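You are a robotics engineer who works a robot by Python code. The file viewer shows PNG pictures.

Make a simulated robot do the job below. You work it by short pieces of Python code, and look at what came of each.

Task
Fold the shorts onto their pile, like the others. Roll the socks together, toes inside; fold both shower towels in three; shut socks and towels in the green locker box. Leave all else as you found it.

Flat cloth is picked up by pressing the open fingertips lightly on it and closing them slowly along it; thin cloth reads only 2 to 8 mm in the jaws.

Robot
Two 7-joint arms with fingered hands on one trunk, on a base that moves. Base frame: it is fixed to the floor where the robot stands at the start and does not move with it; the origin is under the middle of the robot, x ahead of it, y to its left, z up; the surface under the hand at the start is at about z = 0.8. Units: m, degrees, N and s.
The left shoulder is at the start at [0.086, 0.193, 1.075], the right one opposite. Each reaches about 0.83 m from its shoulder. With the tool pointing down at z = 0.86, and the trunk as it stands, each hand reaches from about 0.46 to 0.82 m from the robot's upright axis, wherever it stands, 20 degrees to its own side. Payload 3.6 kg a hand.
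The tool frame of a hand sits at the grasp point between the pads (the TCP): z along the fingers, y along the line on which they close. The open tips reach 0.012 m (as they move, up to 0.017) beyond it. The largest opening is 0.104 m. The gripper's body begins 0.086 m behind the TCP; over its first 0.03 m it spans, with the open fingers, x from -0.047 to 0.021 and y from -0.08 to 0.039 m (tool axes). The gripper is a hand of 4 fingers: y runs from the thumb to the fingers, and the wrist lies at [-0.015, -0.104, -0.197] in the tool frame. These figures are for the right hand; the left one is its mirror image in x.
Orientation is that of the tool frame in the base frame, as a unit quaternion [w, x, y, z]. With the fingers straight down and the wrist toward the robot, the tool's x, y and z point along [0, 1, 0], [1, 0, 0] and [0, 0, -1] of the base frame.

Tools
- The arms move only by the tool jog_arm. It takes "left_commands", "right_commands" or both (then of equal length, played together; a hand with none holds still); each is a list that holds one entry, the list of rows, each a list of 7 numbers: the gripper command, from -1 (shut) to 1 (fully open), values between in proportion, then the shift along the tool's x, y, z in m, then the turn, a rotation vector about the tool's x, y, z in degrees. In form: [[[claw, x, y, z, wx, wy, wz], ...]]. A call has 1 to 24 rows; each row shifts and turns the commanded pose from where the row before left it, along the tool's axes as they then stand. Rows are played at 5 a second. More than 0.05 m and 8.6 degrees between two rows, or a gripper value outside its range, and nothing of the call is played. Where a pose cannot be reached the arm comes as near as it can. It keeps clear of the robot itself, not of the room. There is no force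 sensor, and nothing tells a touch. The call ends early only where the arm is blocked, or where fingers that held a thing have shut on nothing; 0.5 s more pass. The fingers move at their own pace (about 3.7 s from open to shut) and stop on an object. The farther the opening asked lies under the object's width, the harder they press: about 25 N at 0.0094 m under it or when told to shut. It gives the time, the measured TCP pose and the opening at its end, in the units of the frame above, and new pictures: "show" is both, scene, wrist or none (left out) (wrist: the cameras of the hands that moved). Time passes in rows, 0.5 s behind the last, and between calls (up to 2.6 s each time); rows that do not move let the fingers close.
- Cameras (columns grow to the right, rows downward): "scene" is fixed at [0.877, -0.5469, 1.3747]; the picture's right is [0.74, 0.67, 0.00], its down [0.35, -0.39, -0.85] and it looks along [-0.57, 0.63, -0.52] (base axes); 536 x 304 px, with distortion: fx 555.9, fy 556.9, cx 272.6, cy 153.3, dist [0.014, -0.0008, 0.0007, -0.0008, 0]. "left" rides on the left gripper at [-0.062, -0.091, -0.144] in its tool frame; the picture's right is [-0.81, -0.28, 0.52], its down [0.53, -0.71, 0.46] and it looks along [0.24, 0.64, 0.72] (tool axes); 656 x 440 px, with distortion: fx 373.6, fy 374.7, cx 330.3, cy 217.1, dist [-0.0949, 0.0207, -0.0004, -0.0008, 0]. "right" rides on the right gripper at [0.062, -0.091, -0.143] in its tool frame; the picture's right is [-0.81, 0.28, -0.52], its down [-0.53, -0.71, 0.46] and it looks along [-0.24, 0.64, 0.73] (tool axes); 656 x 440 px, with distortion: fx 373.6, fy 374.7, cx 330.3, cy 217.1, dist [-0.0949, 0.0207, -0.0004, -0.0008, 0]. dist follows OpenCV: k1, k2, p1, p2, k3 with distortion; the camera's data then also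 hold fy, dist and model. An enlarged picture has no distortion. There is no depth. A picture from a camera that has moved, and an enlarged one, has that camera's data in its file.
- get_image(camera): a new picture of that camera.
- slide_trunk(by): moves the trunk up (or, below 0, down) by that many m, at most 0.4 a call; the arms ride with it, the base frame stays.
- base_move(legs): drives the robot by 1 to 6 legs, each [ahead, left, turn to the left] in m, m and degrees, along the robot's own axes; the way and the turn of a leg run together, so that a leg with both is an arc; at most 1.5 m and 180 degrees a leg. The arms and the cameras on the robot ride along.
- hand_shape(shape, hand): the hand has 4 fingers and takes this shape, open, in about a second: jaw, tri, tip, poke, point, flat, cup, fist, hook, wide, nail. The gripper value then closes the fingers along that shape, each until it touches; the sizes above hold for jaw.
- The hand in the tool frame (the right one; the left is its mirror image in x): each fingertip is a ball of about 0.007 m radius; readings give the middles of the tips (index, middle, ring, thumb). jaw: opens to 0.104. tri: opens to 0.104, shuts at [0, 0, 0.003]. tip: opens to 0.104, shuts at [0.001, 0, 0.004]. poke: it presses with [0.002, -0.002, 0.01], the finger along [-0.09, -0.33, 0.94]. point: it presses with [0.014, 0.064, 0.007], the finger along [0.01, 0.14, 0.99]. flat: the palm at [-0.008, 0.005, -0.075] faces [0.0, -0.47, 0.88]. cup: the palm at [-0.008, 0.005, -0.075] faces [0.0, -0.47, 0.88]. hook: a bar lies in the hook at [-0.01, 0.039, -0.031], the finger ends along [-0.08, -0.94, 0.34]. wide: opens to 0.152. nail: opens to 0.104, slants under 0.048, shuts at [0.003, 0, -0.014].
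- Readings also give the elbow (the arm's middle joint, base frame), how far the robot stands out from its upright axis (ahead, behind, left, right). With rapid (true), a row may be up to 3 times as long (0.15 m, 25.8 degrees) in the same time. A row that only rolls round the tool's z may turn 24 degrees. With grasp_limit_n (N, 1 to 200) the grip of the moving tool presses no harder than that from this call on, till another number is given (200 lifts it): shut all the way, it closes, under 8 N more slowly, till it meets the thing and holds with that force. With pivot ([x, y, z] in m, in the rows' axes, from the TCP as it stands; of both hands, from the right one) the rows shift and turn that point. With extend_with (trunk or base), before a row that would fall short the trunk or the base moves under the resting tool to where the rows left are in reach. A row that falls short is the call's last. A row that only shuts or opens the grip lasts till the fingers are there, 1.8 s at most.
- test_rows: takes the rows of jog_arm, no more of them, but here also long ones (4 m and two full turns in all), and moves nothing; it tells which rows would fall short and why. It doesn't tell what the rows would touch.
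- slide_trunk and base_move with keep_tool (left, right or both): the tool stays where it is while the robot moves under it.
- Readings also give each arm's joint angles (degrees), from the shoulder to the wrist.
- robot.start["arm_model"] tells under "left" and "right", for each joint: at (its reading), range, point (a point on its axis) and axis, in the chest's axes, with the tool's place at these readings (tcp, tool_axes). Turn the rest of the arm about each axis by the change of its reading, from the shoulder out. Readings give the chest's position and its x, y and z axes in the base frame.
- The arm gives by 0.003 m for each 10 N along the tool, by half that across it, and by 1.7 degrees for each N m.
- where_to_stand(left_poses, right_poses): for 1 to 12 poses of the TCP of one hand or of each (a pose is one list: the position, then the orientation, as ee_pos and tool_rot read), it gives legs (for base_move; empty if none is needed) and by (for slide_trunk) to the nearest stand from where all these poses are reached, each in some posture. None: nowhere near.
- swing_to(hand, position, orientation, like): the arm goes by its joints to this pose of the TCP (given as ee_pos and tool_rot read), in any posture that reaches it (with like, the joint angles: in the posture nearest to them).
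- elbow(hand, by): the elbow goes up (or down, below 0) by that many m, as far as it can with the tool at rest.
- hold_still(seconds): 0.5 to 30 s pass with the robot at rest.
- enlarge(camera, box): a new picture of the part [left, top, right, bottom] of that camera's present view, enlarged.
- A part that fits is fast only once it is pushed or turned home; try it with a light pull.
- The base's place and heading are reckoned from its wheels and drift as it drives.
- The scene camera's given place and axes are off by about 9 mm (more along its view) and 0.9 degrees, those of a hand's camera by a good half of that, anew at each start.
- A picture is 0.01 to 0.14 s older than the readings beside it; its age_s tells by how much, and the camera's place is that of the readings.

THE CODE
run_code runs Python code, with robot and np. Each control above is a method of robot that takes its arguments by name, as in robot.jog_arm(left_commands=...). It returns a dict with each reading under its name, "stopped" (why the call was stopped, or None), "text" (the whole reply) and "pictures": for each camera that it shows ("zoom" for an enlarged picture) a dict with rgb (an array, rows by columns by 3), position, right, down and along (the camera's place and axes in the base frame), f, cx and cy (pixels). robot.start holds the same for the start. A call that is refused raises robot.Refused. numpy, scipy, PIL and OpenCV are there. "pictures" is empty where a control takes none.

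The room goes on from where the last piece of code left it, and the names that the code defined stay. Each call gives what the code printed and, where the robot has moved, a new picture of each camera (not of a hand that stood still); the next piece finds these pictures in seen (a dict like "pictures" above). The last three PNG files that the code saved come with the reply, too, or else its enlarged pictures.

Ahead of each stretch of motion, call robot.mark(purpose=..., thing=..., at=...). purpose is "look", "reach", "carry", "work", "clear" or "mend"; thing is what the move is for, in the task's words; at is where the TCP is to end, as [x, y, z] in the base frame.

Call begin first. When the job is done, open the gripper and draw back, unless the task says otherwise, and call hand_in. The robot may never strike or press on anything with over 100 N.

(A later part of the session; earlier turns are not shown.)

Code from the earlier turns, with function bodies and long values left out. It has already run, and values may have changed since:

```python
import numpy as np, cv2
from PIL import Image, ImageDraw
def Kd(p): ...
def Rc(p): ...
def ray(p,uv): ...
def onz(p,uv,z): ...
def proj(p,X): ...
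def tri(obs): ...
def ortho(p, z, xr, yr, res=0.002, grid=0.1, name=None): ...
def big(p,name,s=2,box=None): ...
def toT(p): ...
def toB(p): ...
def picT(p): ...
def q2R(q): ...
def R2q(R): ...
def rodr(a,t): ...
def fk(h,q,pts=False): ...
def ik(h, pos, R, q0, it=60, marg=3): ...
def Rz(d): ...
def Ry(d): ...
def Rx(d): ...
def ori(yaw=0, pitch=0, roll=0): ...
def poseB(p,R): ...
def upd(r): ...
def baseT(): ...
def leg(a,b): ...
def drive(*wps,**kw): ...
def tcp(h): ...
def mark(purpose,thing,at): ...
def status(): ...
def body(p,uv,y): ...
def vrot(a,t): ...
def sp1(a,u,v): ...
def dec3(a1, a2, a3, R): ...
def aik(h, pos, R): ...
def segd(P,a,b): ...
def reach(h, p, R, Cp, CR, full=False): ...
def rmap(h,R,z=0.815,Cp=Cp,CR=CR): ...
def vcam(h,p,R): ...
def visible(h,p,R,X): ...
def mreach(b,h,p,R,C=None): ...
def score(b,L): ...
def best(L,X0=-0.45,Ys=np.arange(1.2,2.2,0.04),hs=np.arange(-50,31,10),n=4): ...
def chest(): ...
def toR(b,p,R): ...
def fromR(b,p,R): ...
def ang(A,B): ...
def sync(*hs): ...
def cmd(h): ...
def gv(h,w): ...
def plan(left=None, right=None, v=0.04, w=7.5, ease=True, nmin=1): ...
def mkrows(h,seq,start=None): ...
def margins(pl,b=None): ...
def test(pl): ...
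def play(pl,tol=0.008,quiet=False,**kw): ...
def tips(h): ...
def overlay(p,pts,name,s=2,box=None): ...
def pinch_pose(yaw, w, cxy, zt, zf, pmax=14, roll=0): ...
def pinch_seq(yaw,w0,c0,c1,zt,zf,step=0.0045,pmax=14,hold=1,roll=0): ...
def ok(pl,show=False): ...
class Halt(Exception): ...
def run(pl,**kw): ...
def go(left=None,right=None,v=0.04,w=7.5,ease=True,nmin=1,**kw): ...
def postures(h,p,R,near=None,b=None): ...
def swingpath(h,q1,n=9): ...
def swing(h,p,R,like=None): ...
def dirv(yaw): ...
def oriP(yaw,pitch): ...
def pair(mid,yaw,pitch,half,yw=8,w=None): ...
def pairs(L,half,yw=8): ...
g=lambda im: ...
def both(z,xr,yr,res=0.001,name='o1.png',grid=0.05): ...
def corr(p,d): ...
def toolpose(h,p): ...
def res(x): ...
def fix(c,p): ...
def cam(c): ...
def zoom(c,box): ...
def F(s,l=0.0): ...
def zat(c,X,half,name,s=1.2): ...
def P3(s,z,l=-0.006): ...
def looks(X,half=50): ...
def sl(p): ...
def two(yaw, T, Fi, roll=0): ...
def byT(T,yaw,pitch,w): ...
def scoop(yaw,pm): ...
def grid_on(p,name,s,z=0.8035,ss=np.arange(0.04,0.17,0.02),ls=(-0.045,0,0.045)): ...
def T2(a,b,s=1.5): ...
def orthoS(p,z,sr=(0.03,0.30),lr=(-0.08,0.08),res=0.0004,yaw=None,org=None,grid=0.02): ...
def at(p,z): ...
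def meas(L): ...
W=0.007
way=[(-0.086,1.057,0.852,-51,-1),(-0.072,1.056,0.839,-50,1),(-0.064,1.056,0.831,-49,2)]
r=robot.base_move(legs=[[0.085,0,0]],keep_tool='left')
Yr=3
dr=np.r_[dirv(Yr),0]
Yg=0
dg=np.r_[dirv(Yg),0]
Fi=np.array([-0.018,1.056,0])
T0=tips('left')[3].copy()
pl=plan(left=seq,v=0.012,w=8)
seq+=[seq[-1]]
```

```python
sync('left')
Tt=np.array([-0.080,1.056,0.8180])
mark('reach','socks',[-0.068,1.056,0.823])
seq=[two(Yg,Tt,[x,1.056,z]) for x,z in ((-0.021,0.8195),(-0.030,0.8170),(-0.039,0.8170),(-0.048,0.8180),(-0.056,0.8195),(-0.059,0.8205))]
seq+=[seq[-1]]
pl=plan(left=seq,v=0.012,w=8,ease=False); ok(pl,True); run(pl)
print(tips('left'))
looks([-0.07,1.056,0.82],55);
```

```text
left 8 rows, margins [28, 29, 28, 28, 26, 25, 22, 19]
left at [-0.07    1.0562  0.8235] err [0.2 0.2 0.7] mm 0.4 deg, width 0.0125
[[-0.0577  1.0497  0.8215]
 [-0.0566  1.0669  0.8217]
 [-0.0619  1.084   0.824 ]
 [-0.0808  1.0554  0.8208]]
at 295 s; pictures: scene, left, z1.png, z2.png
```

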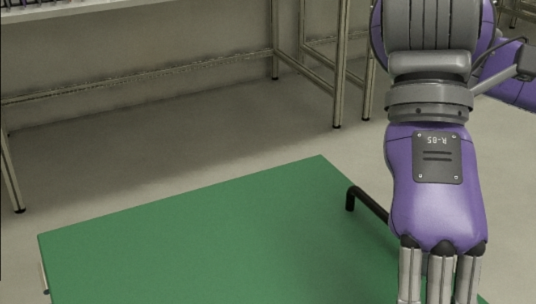

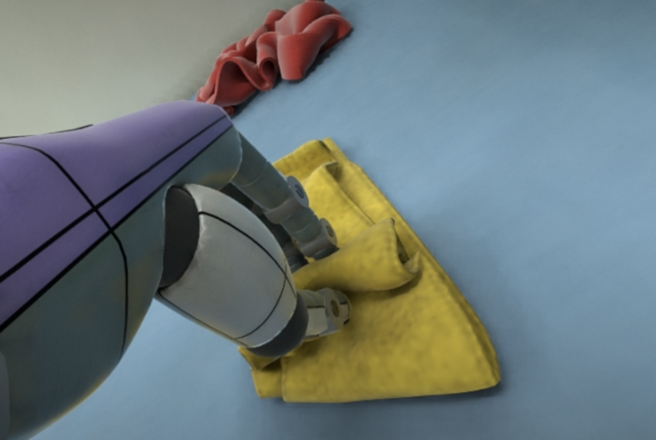

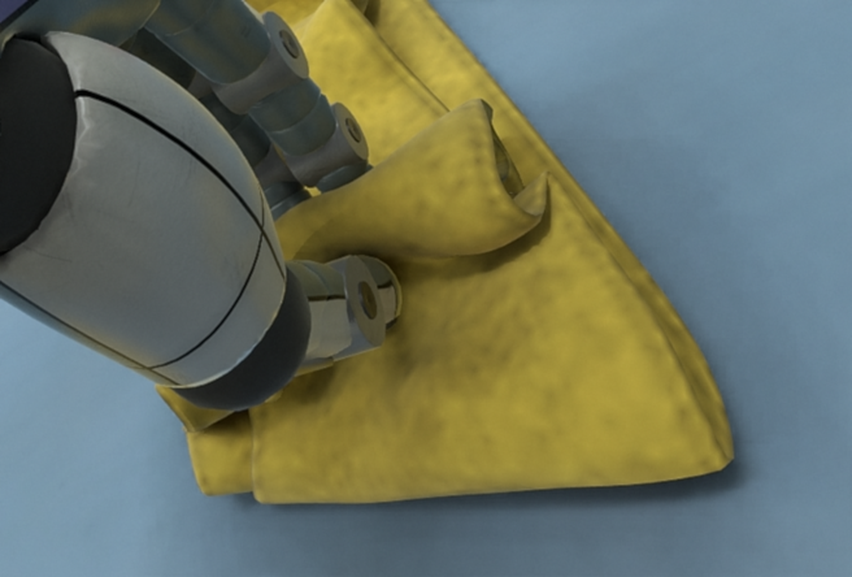

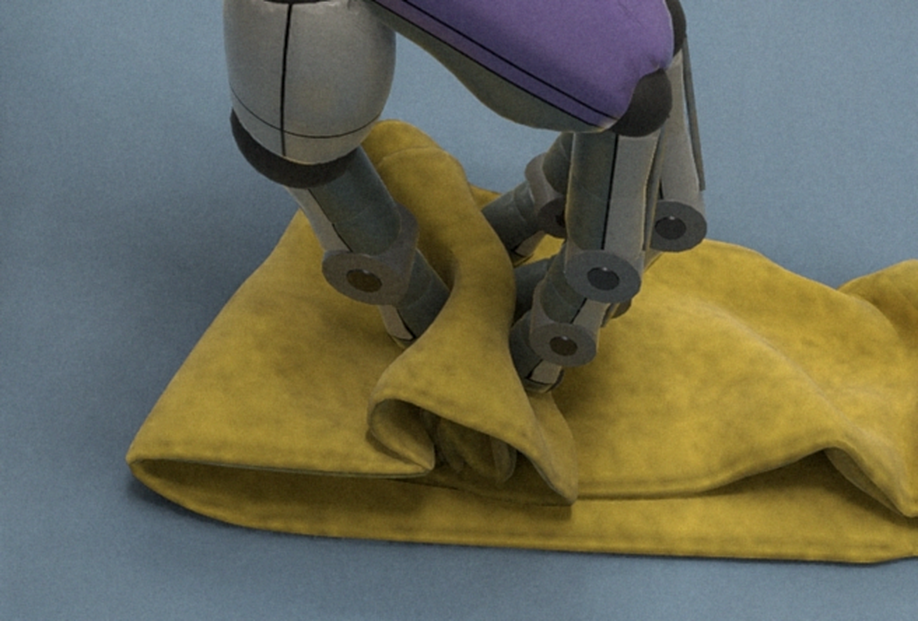

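```python
W=0.005
mark('work','socks',[-0.096,1.056,0.829])
way=[(-0.074,1.056,0.838,-10,0),(-0.088,1.056,0.856,-28,-1),(-0.104,1.056,0.860,-45,-2),(-0.108,1.056,0.852,-51,-2)]
seq=[(np.array([x,y,z]),ori(yw,p),W) for x,y,z,p,yw in way]
pl=plan(left=seq,v=0.015,w=8); ok(pl,True); run(pl)
print(tips('left'))
looks([-0.1,1.056,0.83],55);
```

```text
left 9 rows, margins [21, 26, 31, 37, 38, 34, 32, 31, 31]
left at [-0.1082  1.0564  0.8472] err [-0.2  0.4 -4.8] mm 0.5 deg, width 0.0035
[[-0.107   1.0507  0.8374]
 [-0.1063  1.0673  0.8374]
 [-0.1061  1.0838  0.8448]
 [-0.1204  1.0558  0.8554]]
at 298 s; pictures: scene, left, z1.png, z2.png
```

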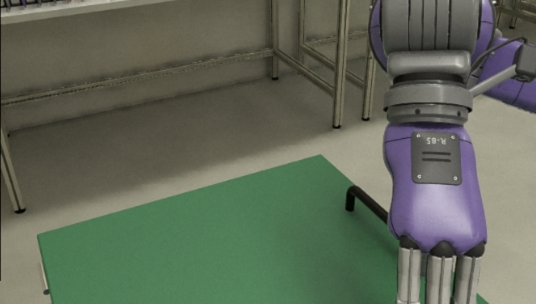

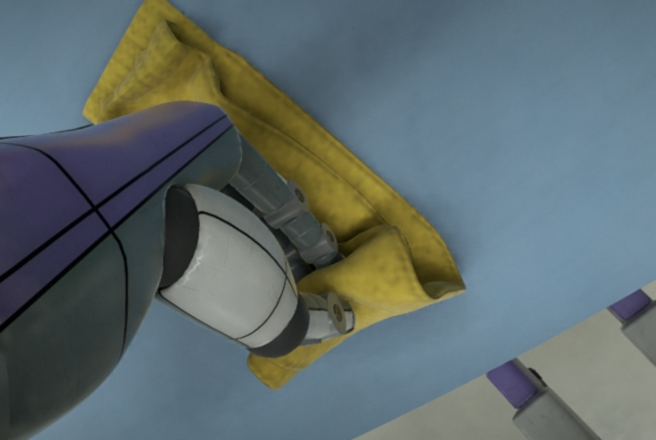

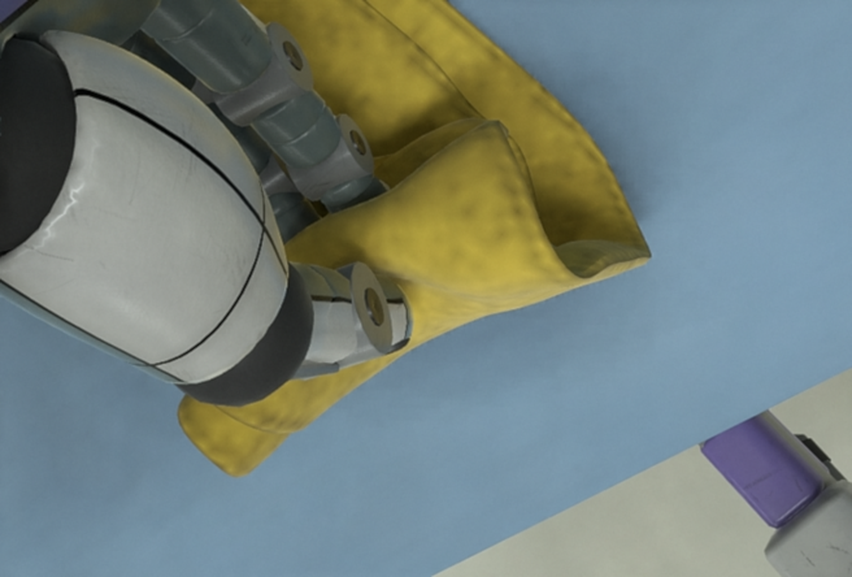

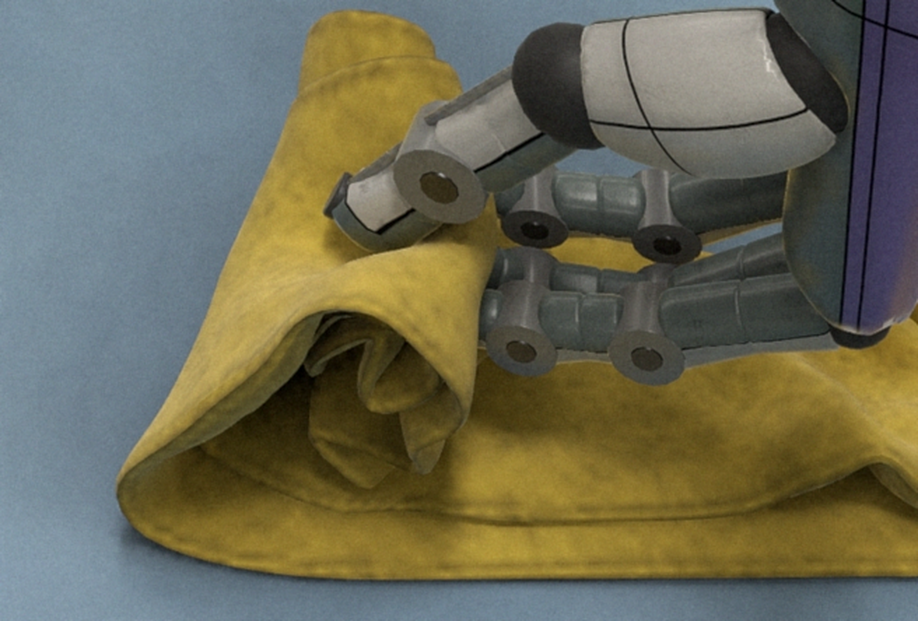

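```python
seq=[(np.array([x,1.056,z]),ori(-1,p),W) for x,z,p in ((-0.103,0.841,-51),(-0.098,0.8315,-50))]
pl=plan(left=seq,v=0.012,w=8); ok(pl,True); run(pl)
T0=tips('left')[3].copy(); print(tips('left'))
Yr=0; dr=np.r_[dirv(Yr),0]
seq=[two(Yr,at(T0+0.001*dr,0.8360),at(T0+0.026*dr,0.8180)),
     two(Yr,at(T0+0.003*dr,0.8310),at(T0+0.042*dr,0.8185)),
     two(Yr,at(T0+0.005*dr,0.8265),at(T0+0.055*dr,0.8240)),
     two(Yr,at(T0+0.005*dr,0.8255),at(T0+0.050*dr,0.8420))]
pl=plan(left=seq,v=0.01,w=7); ok(pl,True); run(pl)
print(tips('left'))
looks([-0.095,1.056,0.82],55);
```

```text
left 3 rows, margins [31, 32, 33]
left at [-0.0986  1.0564  0.826 ] err [-0.6  0.4 -5.5] mm 0.2 deg, width 0.0035
[[-0.0971  1.0507  0.8162]
 [-0.0966  1.0673  0.8177]
 [-0.0967  1.0839  0.8236]
 [-0.1109  1.0557  0.8339]]
left 12 rows, margins [32, 35, 37, 38, 38, 33, 28, 24, 19, 15, 12, 10]
left at [-0.0851  1.0553  0.8341] err [-0.4 -0.3 -3. ] mm 0.1 deg, width 0.0347
[[-0.0615  1.0493  0.8394]
 [-0.0601  1.0664  0.8397]
 [-0.062   1.0832  0.8431]
 [-0.1064  1.0552  0.8226]]
at 302 s; pictures: scene, left, z1.png, z2.png
```

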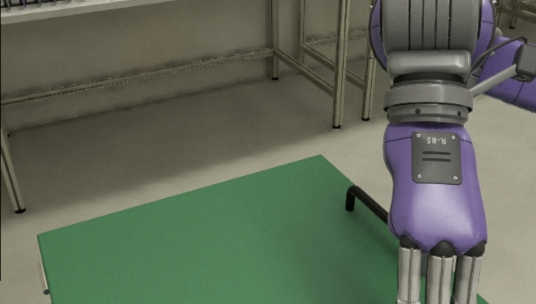

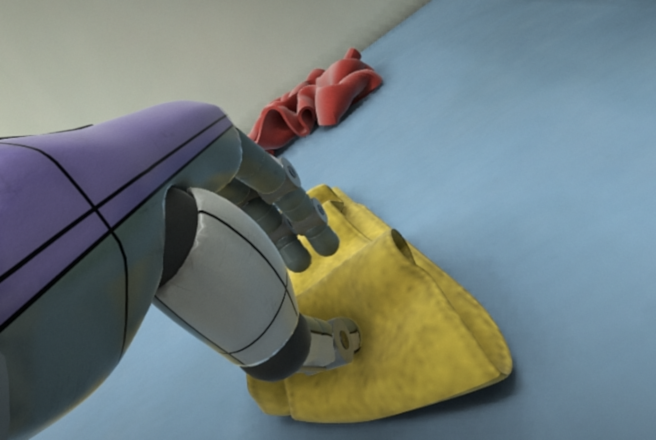

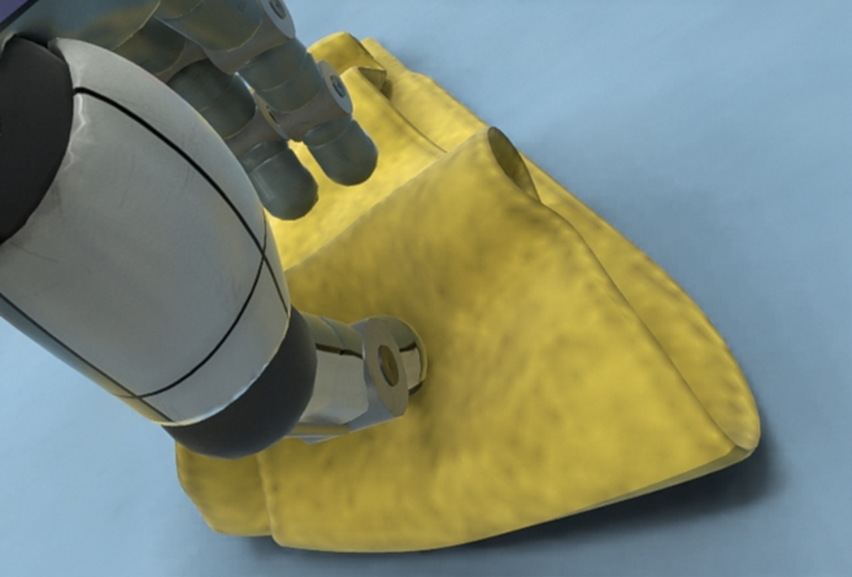

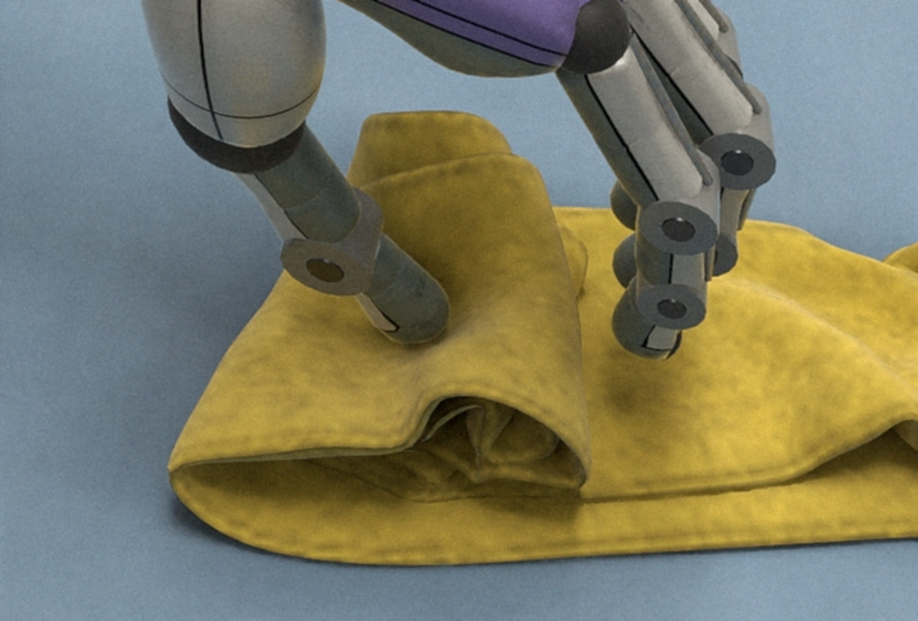

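```python
sync('left')
Yg=-12; dg=np.r_[dirv(Yg),0]
Fi=np.array([-0.088,1.053,0])
T0=tips('left')[3].copy()
mark('reach','socks',at(Fi-0.013*dg,0.82))
seqA=[two(-3,at(T0,0.8260),at(Fi+0.012*dg,0.8380)),
     two(-6,at(T0,0.8280),at(Fi+0.002*dg,0.8280)),
     two(-9,at(Fi-0.030*dg,0.8400),at(Fi,0.8260)),
     two(-11,at(Fi-0.052*dg,0.8370),at(Fi,0.8255)),
     two(Yg,at(Fi-0.066*dg,0.8230),at(Fi,0.8250)),
     two(Yg,at(Fi-0.066*dg,0.8068),at(Fi,0.8248))]
seqB=[two(Yg,at(Fi-r*dg,z),at(Fi,0.8248)) for r,z in ((0.057,0.8066),(0.048,0.8068),(0.039,0.8085),(0.031,0.8120),(0.024,0.8165))]
seqB+=[seqB[-1]]
pl=plan(left=seqA+seqB,v=0.02,w=8,ease=False); ok(pl,True)
```

```text
left 25 rows, margins [9, 9, 8, 11, 15, 20, 25, 32, 38, 34, 30, 26, 22, 17, 12, 8, 6, 6, 6, 6, 6, 6, 7, 7, 8]
at 302 s; pictures: scene
```

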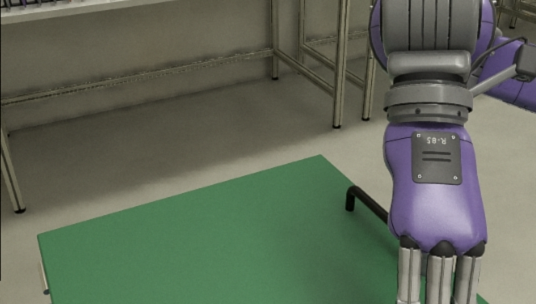

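```python
run(plan(left=seqA,v=0.012,w=8))
run(plan(left=seqB,v=0.012,w=8,ease=False))
print(tips('left'))
looks([-0.1,1.056,0.82],55);
```

```text
left at [-0.1214  1.0602  0.8214] err [-0.2  0.1  2.1] mm 0.2 deg, width 0.0534
left at [-0.1006  1.0561  0.822 ] err [ 0.5  0.3 -2. ] mm 0.3 deg, width 0.0195
[[-0.086   1.0468  0.8247]
 [-0.0824  1.0642  0.8257]
 [-0.0826  1.0801  0.8272]
 [-0.1103  1.0574  0.8172]]
at 308 s; pictures: scene, left, z1.png, z2.png
```

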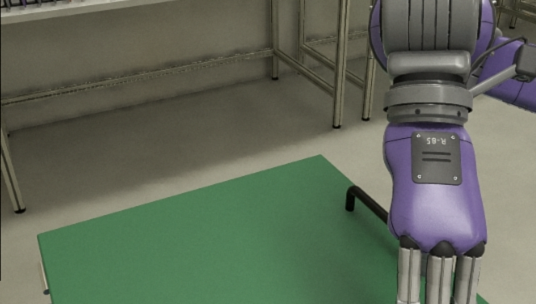

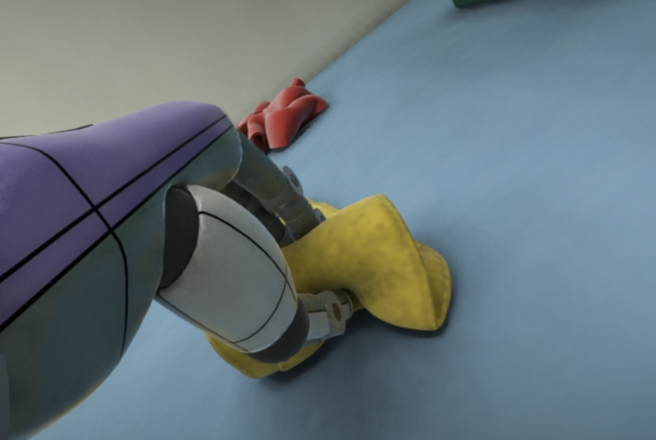

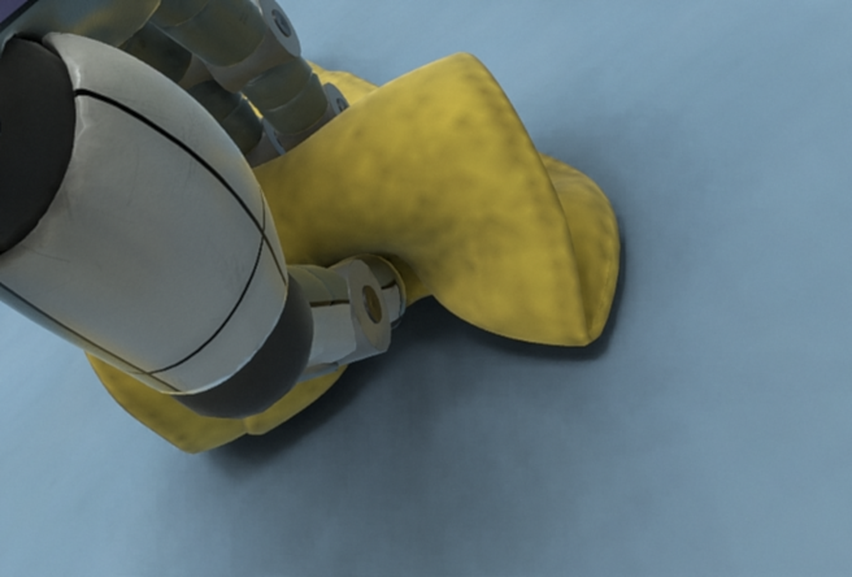

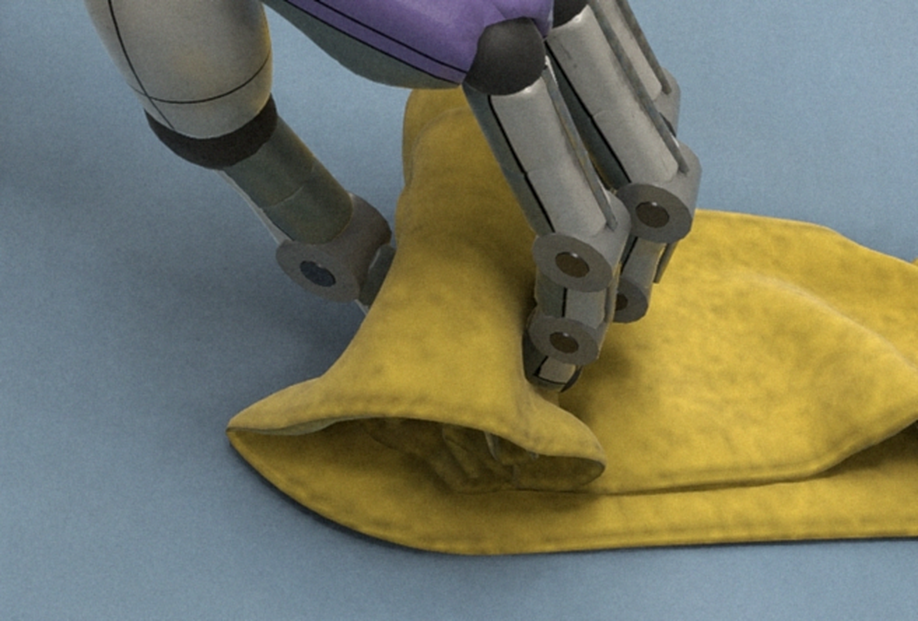

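```python
W=0.008
mark('work','socks',[-0.067,1.054,0.833])
way=[(-0.100,1.056,0.835,4,-9),(-0.098,1.055,0.849,-20,-4),(-0.090,1.054,0.852,-42,1),(-0.078,1.054,0.844,-51,4),(-0.067,1.054,0.8335,-51,5)]
seq=[(np.array([x,y,z]),ori(yw,p),W) for x,y,z,p,yw in way]
pl=plan(left=seq,v=0.015,w=8); ok(pl,True); run(pl)
print(tips('left'))
looks([-0.07,1.056,0.82],55);
```

```text
left 12 rows, margins [9, 12, 16, 21, 27, 34, 38, 35, 34, 32, 29, 28]
left at [-0.0662  1.0552  0.8315] err [ 0.8  1.2 -2. ] mm 0.3 deg, width 0.0187
[[-0.0588  1.0501  0.8185]
 [-0.0606  1.066   0.8191]
 [-0.0613  1.0839  0.8222]
 [-0.0743  1.0541  0.8396]]
at 312 s; pictures: scene, left, z1.png, z2.png
```

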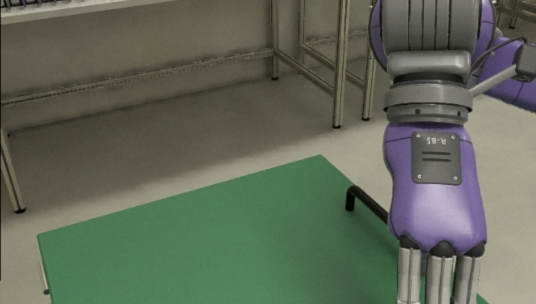

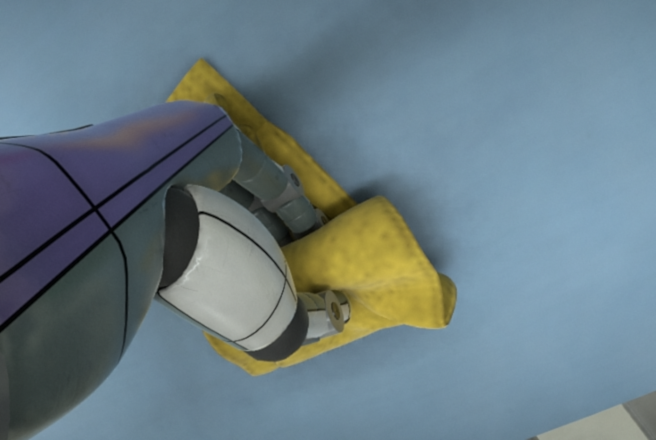

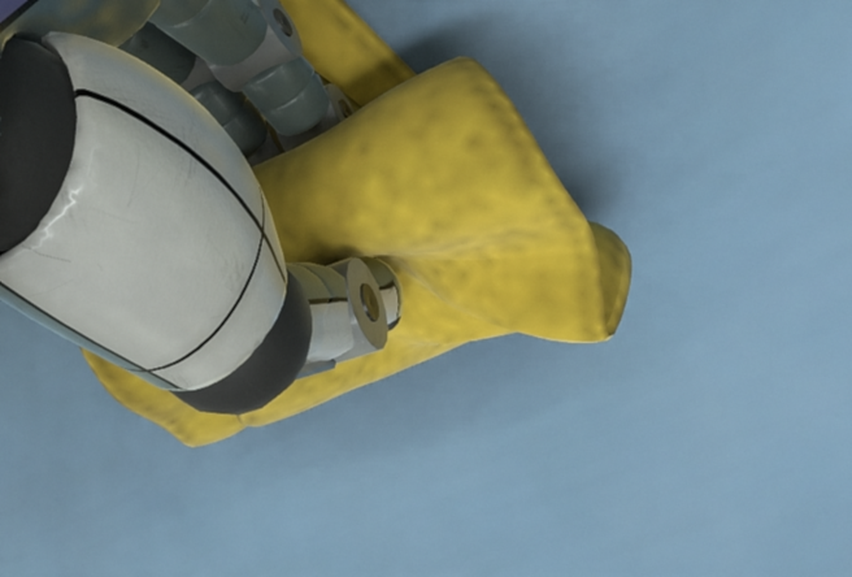

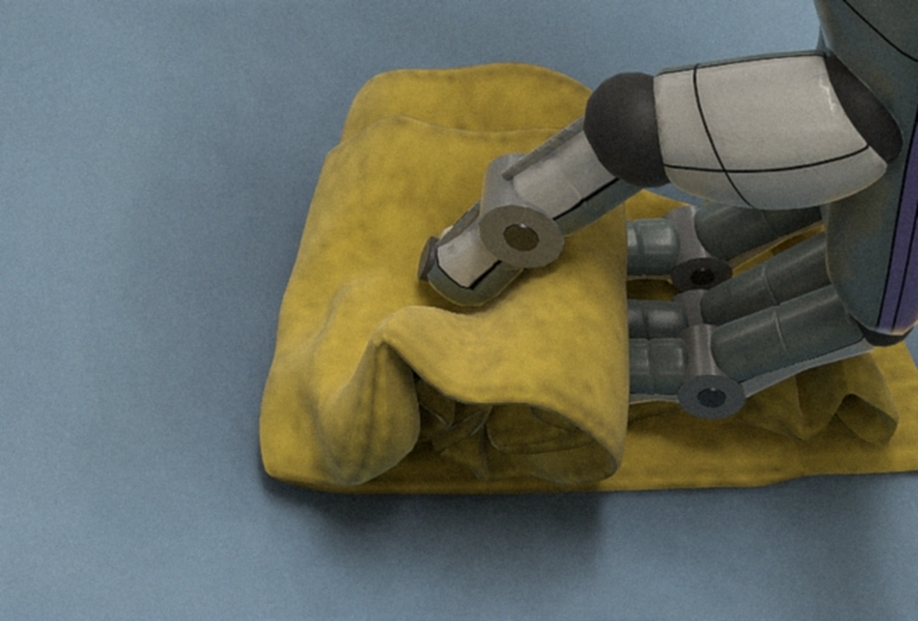

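```python
T0=tips('left')[3].copy()
Yr=5; dr=np.r_[dirv(Yr),0]
seq=[two(Yr,at(T0+0.000*dr,0.8400),at(T0+0.030*dr,0.8190)),
     two(Yr,at(T0+0.001*dr,0.8360),at(T0+0.048*dr,0.8200)),
     two(Yr,at(T0+0.002*dr,0.8310),at(T0+0.062*dr,0.8260)),
     two(Yr,at(T0+0.002*dr,0.8295),at(T0+0.056*dr,0.8460))]
pl=plan(left=seq,v=0.01,w=7); ok(pl,True); run(pl)
print(tips('left'))
looks([-0.04,1.056,0.82],65);
zr=zat('right',[-0.04,1.06,0.81],85,None)
Image.fromarray(np.hstack([orthoS(cam('left'),0.812,sr=(-0.16,0.12),lr=(0.97,1.16),yaw=0,org=(0,0)),orthoS(zr,0.808,sr=(-0.16,0.12),lr=(0.97,1.16),yaw=0,org=(0,0))])).save('o1.png')
```

```text
left 12 rows, margins [31, 34, 36, 38, 39, 41, 40, 35, 30, 26, 22, 20]
left at [-0.0461  1.0578  0.8392] err [ 0.4  1.3 -2. ] mm 0.3 deg, width 0.0437
[[-0.0176  1.0543  0.8443]
 [-0.0192  1.0715  0.8445]
 [-0.0216  1.0878  0.8477]
 [-0.0731  1.0557  0.8273]]
at 316 s; pictures: scene, left, z1.png, z2.png, o1.png
```

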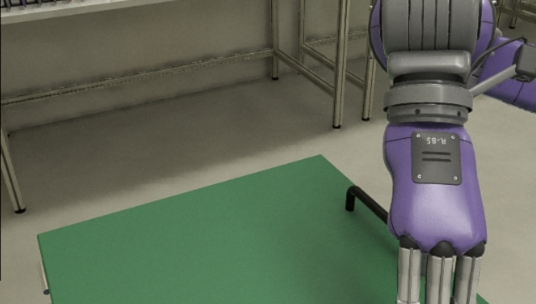

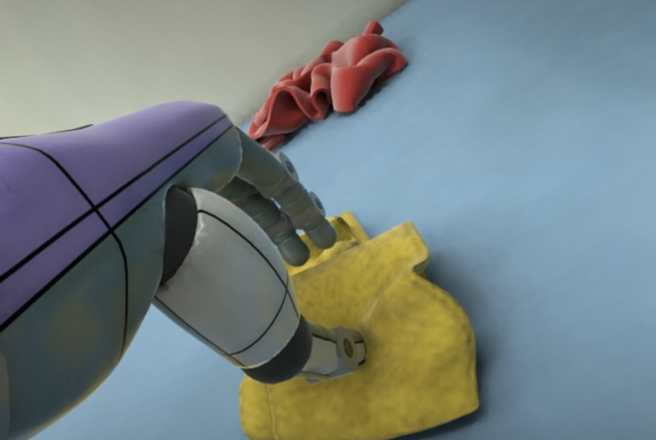

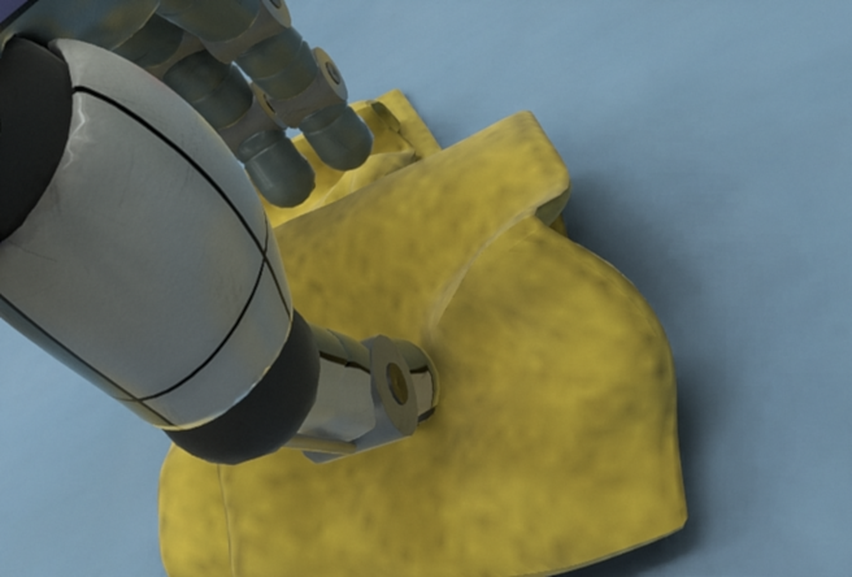

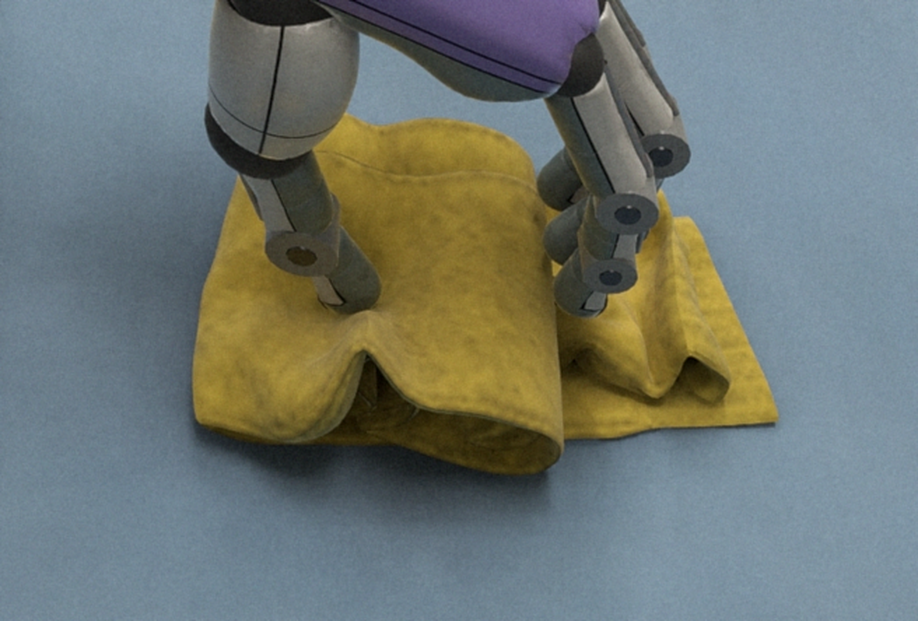

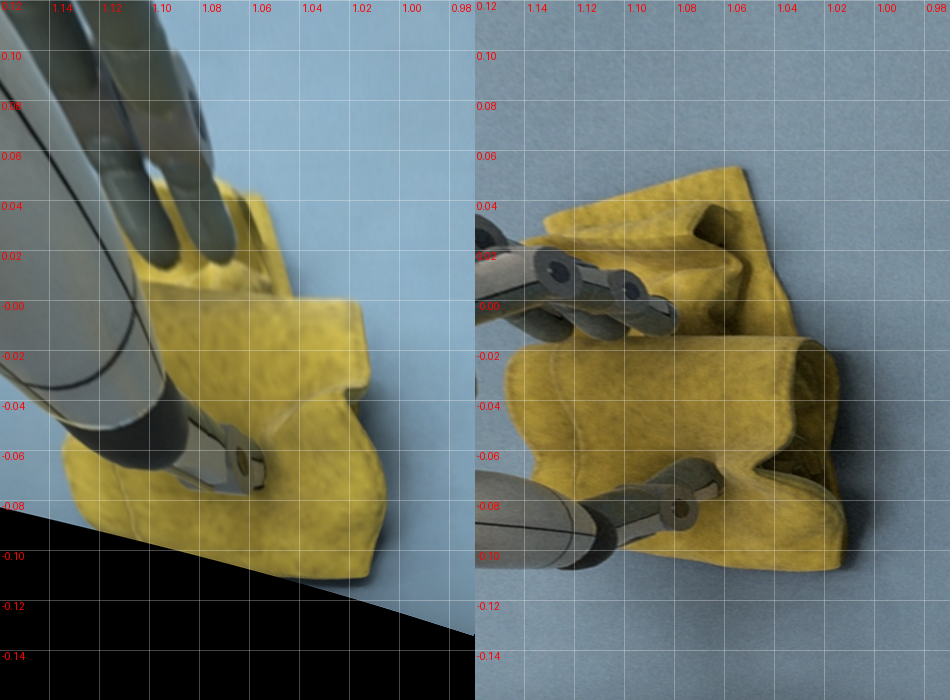

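```python
z=zat('right',[-0.06,1.03,0.82],34,None)
a=z['rgb'].astype(float)/255; a=np.clip((a**0.55-0.15)*1.35,0,1)
Image.fromarray((a*255).astype(np.uint8)).resize((1312,888),Image.LANCZOS).save('z2.png')
```

```text
at 316 s; pictures: z2.png
```

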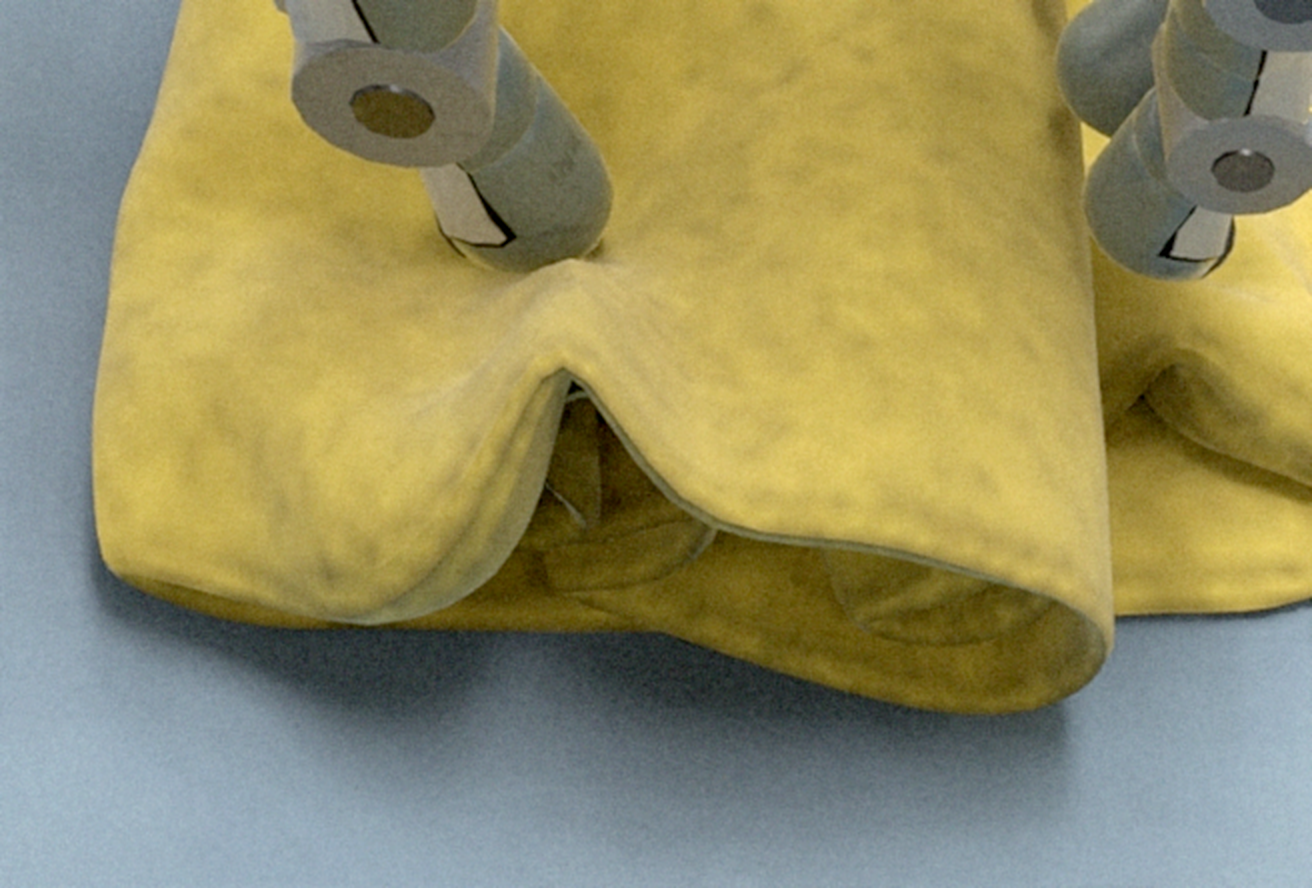

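```python
sync('left')
Yg=4; dg=np.r_[dirv(Yg),0]
Fi=np.array([-0.050,1.061,0])
T0=tips('left')[3].copy()
mark('reach','socks',at(Fi-0.013*dg,0.822))
seqA=[two(Yg,at(T0,0.8295),at(Fi+0.012*dg,0.8420)),
     two(Yg,at(T0,0.8305),at(Fi+0.002*dg,0.8290)),
     two(Yg,at(Fi-0.030*dg,0.8420),at(Fi,0.8260)),
     two(Yg,at(Fi-0.049*dg,0.8400),at(Fi,0.8255)),
     two(Yg,at(Fi-0.052*dg,0.8270),at(Fi,0.8250)),
     two(Yg,at(Fi-0.052*dg,0.8160),at(Fi,0.8248))]
pl=plan(left=seqA,v=0.012,w=8); ok(pl,True); run(pl)
print(tips('left'))
looks([-0.06,1.056,0.82],55);
```

```text
left 17 rows, margins [19, 18, 17, 16, 19, 24, 29, 35, 40, 37, 39, 39, 37, 31, 24, 19, 17]
left at [-0.0765  1.0588  0.8249] err [ 0.1 -0.4  1. ] mm 0.1 deg, width 0.0394
[[-0.0495  1.0543  0.8264]
 [-0.05    1.0724  0.8258]
 [-0.0523  1.0873  0.8295]
 [-0.1024  1.0583  0.8173]]
at 320 s; pictures: scene, left, z1.png, z2.png
```

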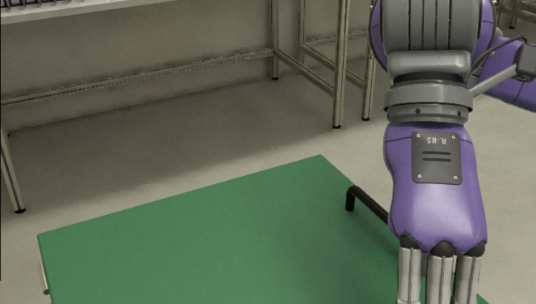

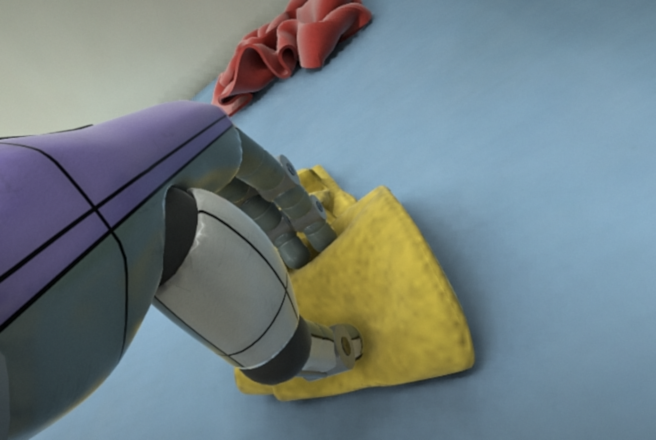

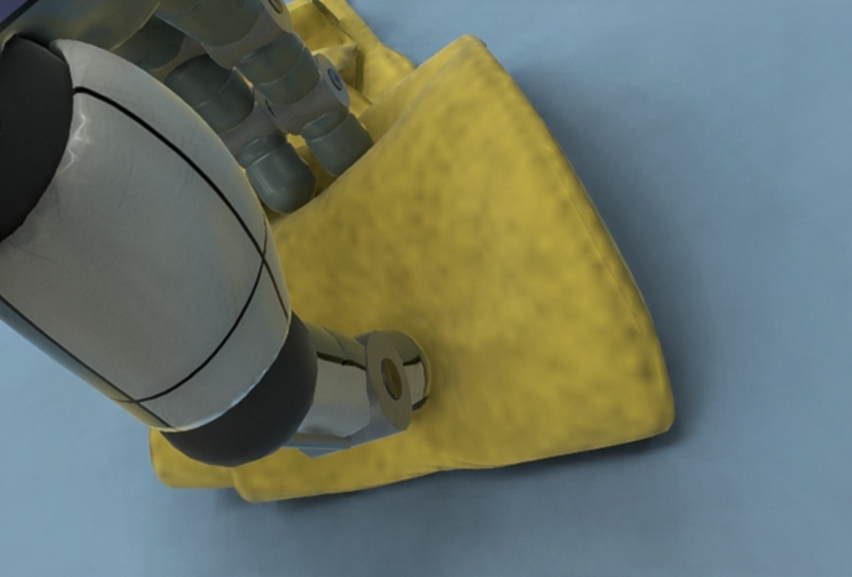

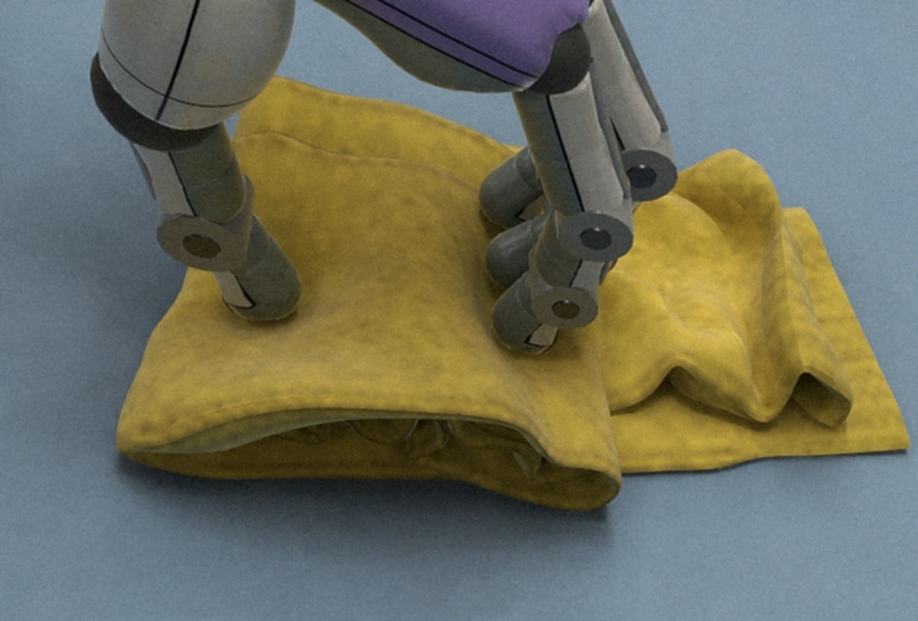

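```python
seqB=[two(Yg,at(Fi-r*dg,z),at(Fi,0.8248)) for r,z in ((0.044,0.8158),(0.036,0.8160),(0.028,0.8172),(0.022,0.8190))]
seqB+=[seqB[-1]]
run(plan(left=seqB,v=0.012,w=8,ease=False))
print(tips('left'))
W=0.006
mark('work','socks',[-0.02,1.07,0.834])
way=[(-0.061,1.061,0.838,2,5),(-0.058,1.063,0.853,-22,7),(-0.050,1.066,0.858,-42,9),(-0.044,1.067,0.856,-50,10)]
seq=[(np.array([x,y,z]),ori(yw,p),W) for x,y,z,p,yw in way]
pl=plan(left=seq,v=0.015,w=8); ok(pl,True); run(pl)
print(tips('left'))
looks([-0.045,1.06,0.83],60);
```

```text
left at [-0.0623  1.0602  0.825 ] err [-0.2  0.1 -0.3] mm 0.2 deg, width 0.0187
[[-0.0465  1.0553  0.8261]
 [-0.0465  1.0717  0.8275]
 [-0.0504  1.0889  0.8282]
 [-0.072   1.0579  0.8213]]
left 10 rows, margins [19, 23, 28, 34, 38, 36, 36, 34, 30, 28]
left at [-0.0438  1.0676  0.8554] err [ 0.2  0.6 -0.6] mm 0.2 deg, width 0.0101
[[-0.0383  1.062   0.8442]
 [-0.0404  1.0783  0.8441]
 [-0.0432  1.0963  0.848 ]
 [-0.0536  1.0657  0.8614]]
at 326 s; pictures: scene, left, z1.png, z2.png
```

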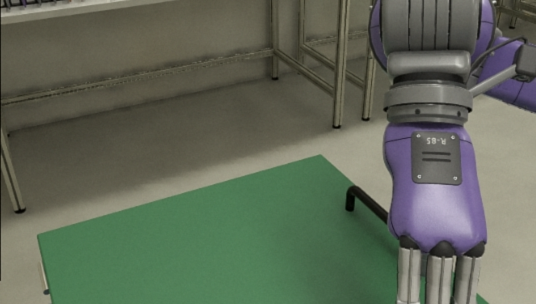

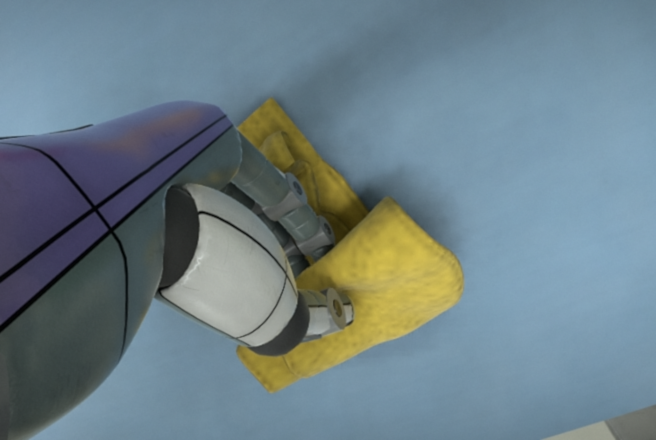

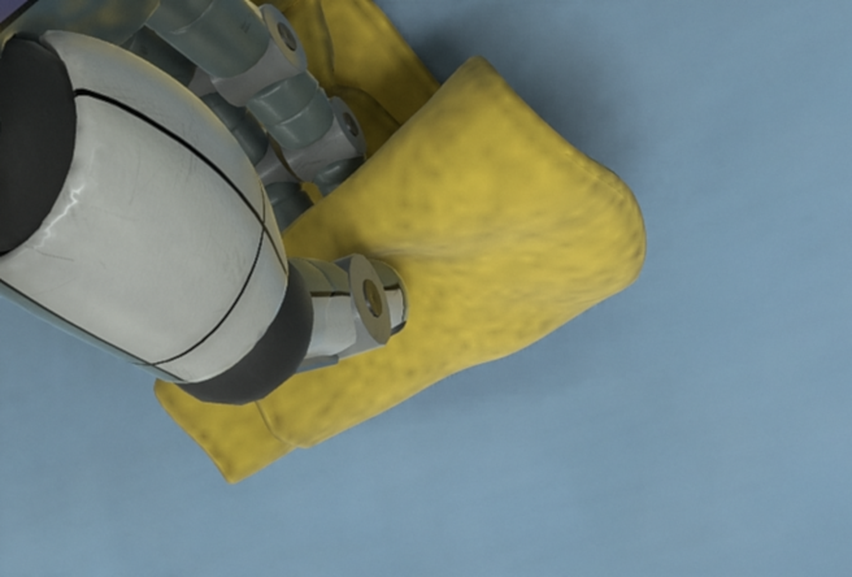

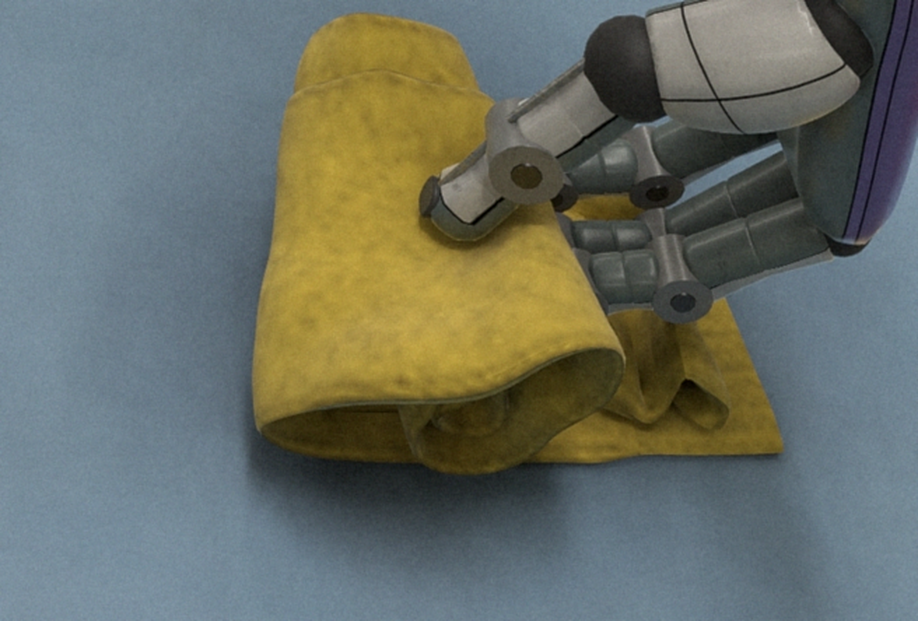

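```python
mark('work','socks',[-0.042,1.069,0.834])
seq=[(np.array([x,1.069,z]),ori(11,p),W) for x,z,p in ((-0.045,0.846,-52),(-0.042,0.8335,-52))]
pl=plan(left=seq,v=0.012,w=8); ok(pl,True); run(pl)
T0=tips('left')[3].copy(); print(tips('left'))
looks([-0.045,1.06,0.82],60);
```

```text
left 3 rows, margins [27, 27, 26]
left at [-0.0424  1.0691  0.8327] err [-0.4  0.1 -0.8] mm 0.2 deg, width 0.0059
[[-0.0382  1.0634  0.8218]
 [-0.0414  1.0807  0.8225]
 [-0.0441  1.0958  0.8277]
 [-0.0526  1.0656  0.8414]]
at 328 s; pictures: scene, left, z1.png, z2.png
```

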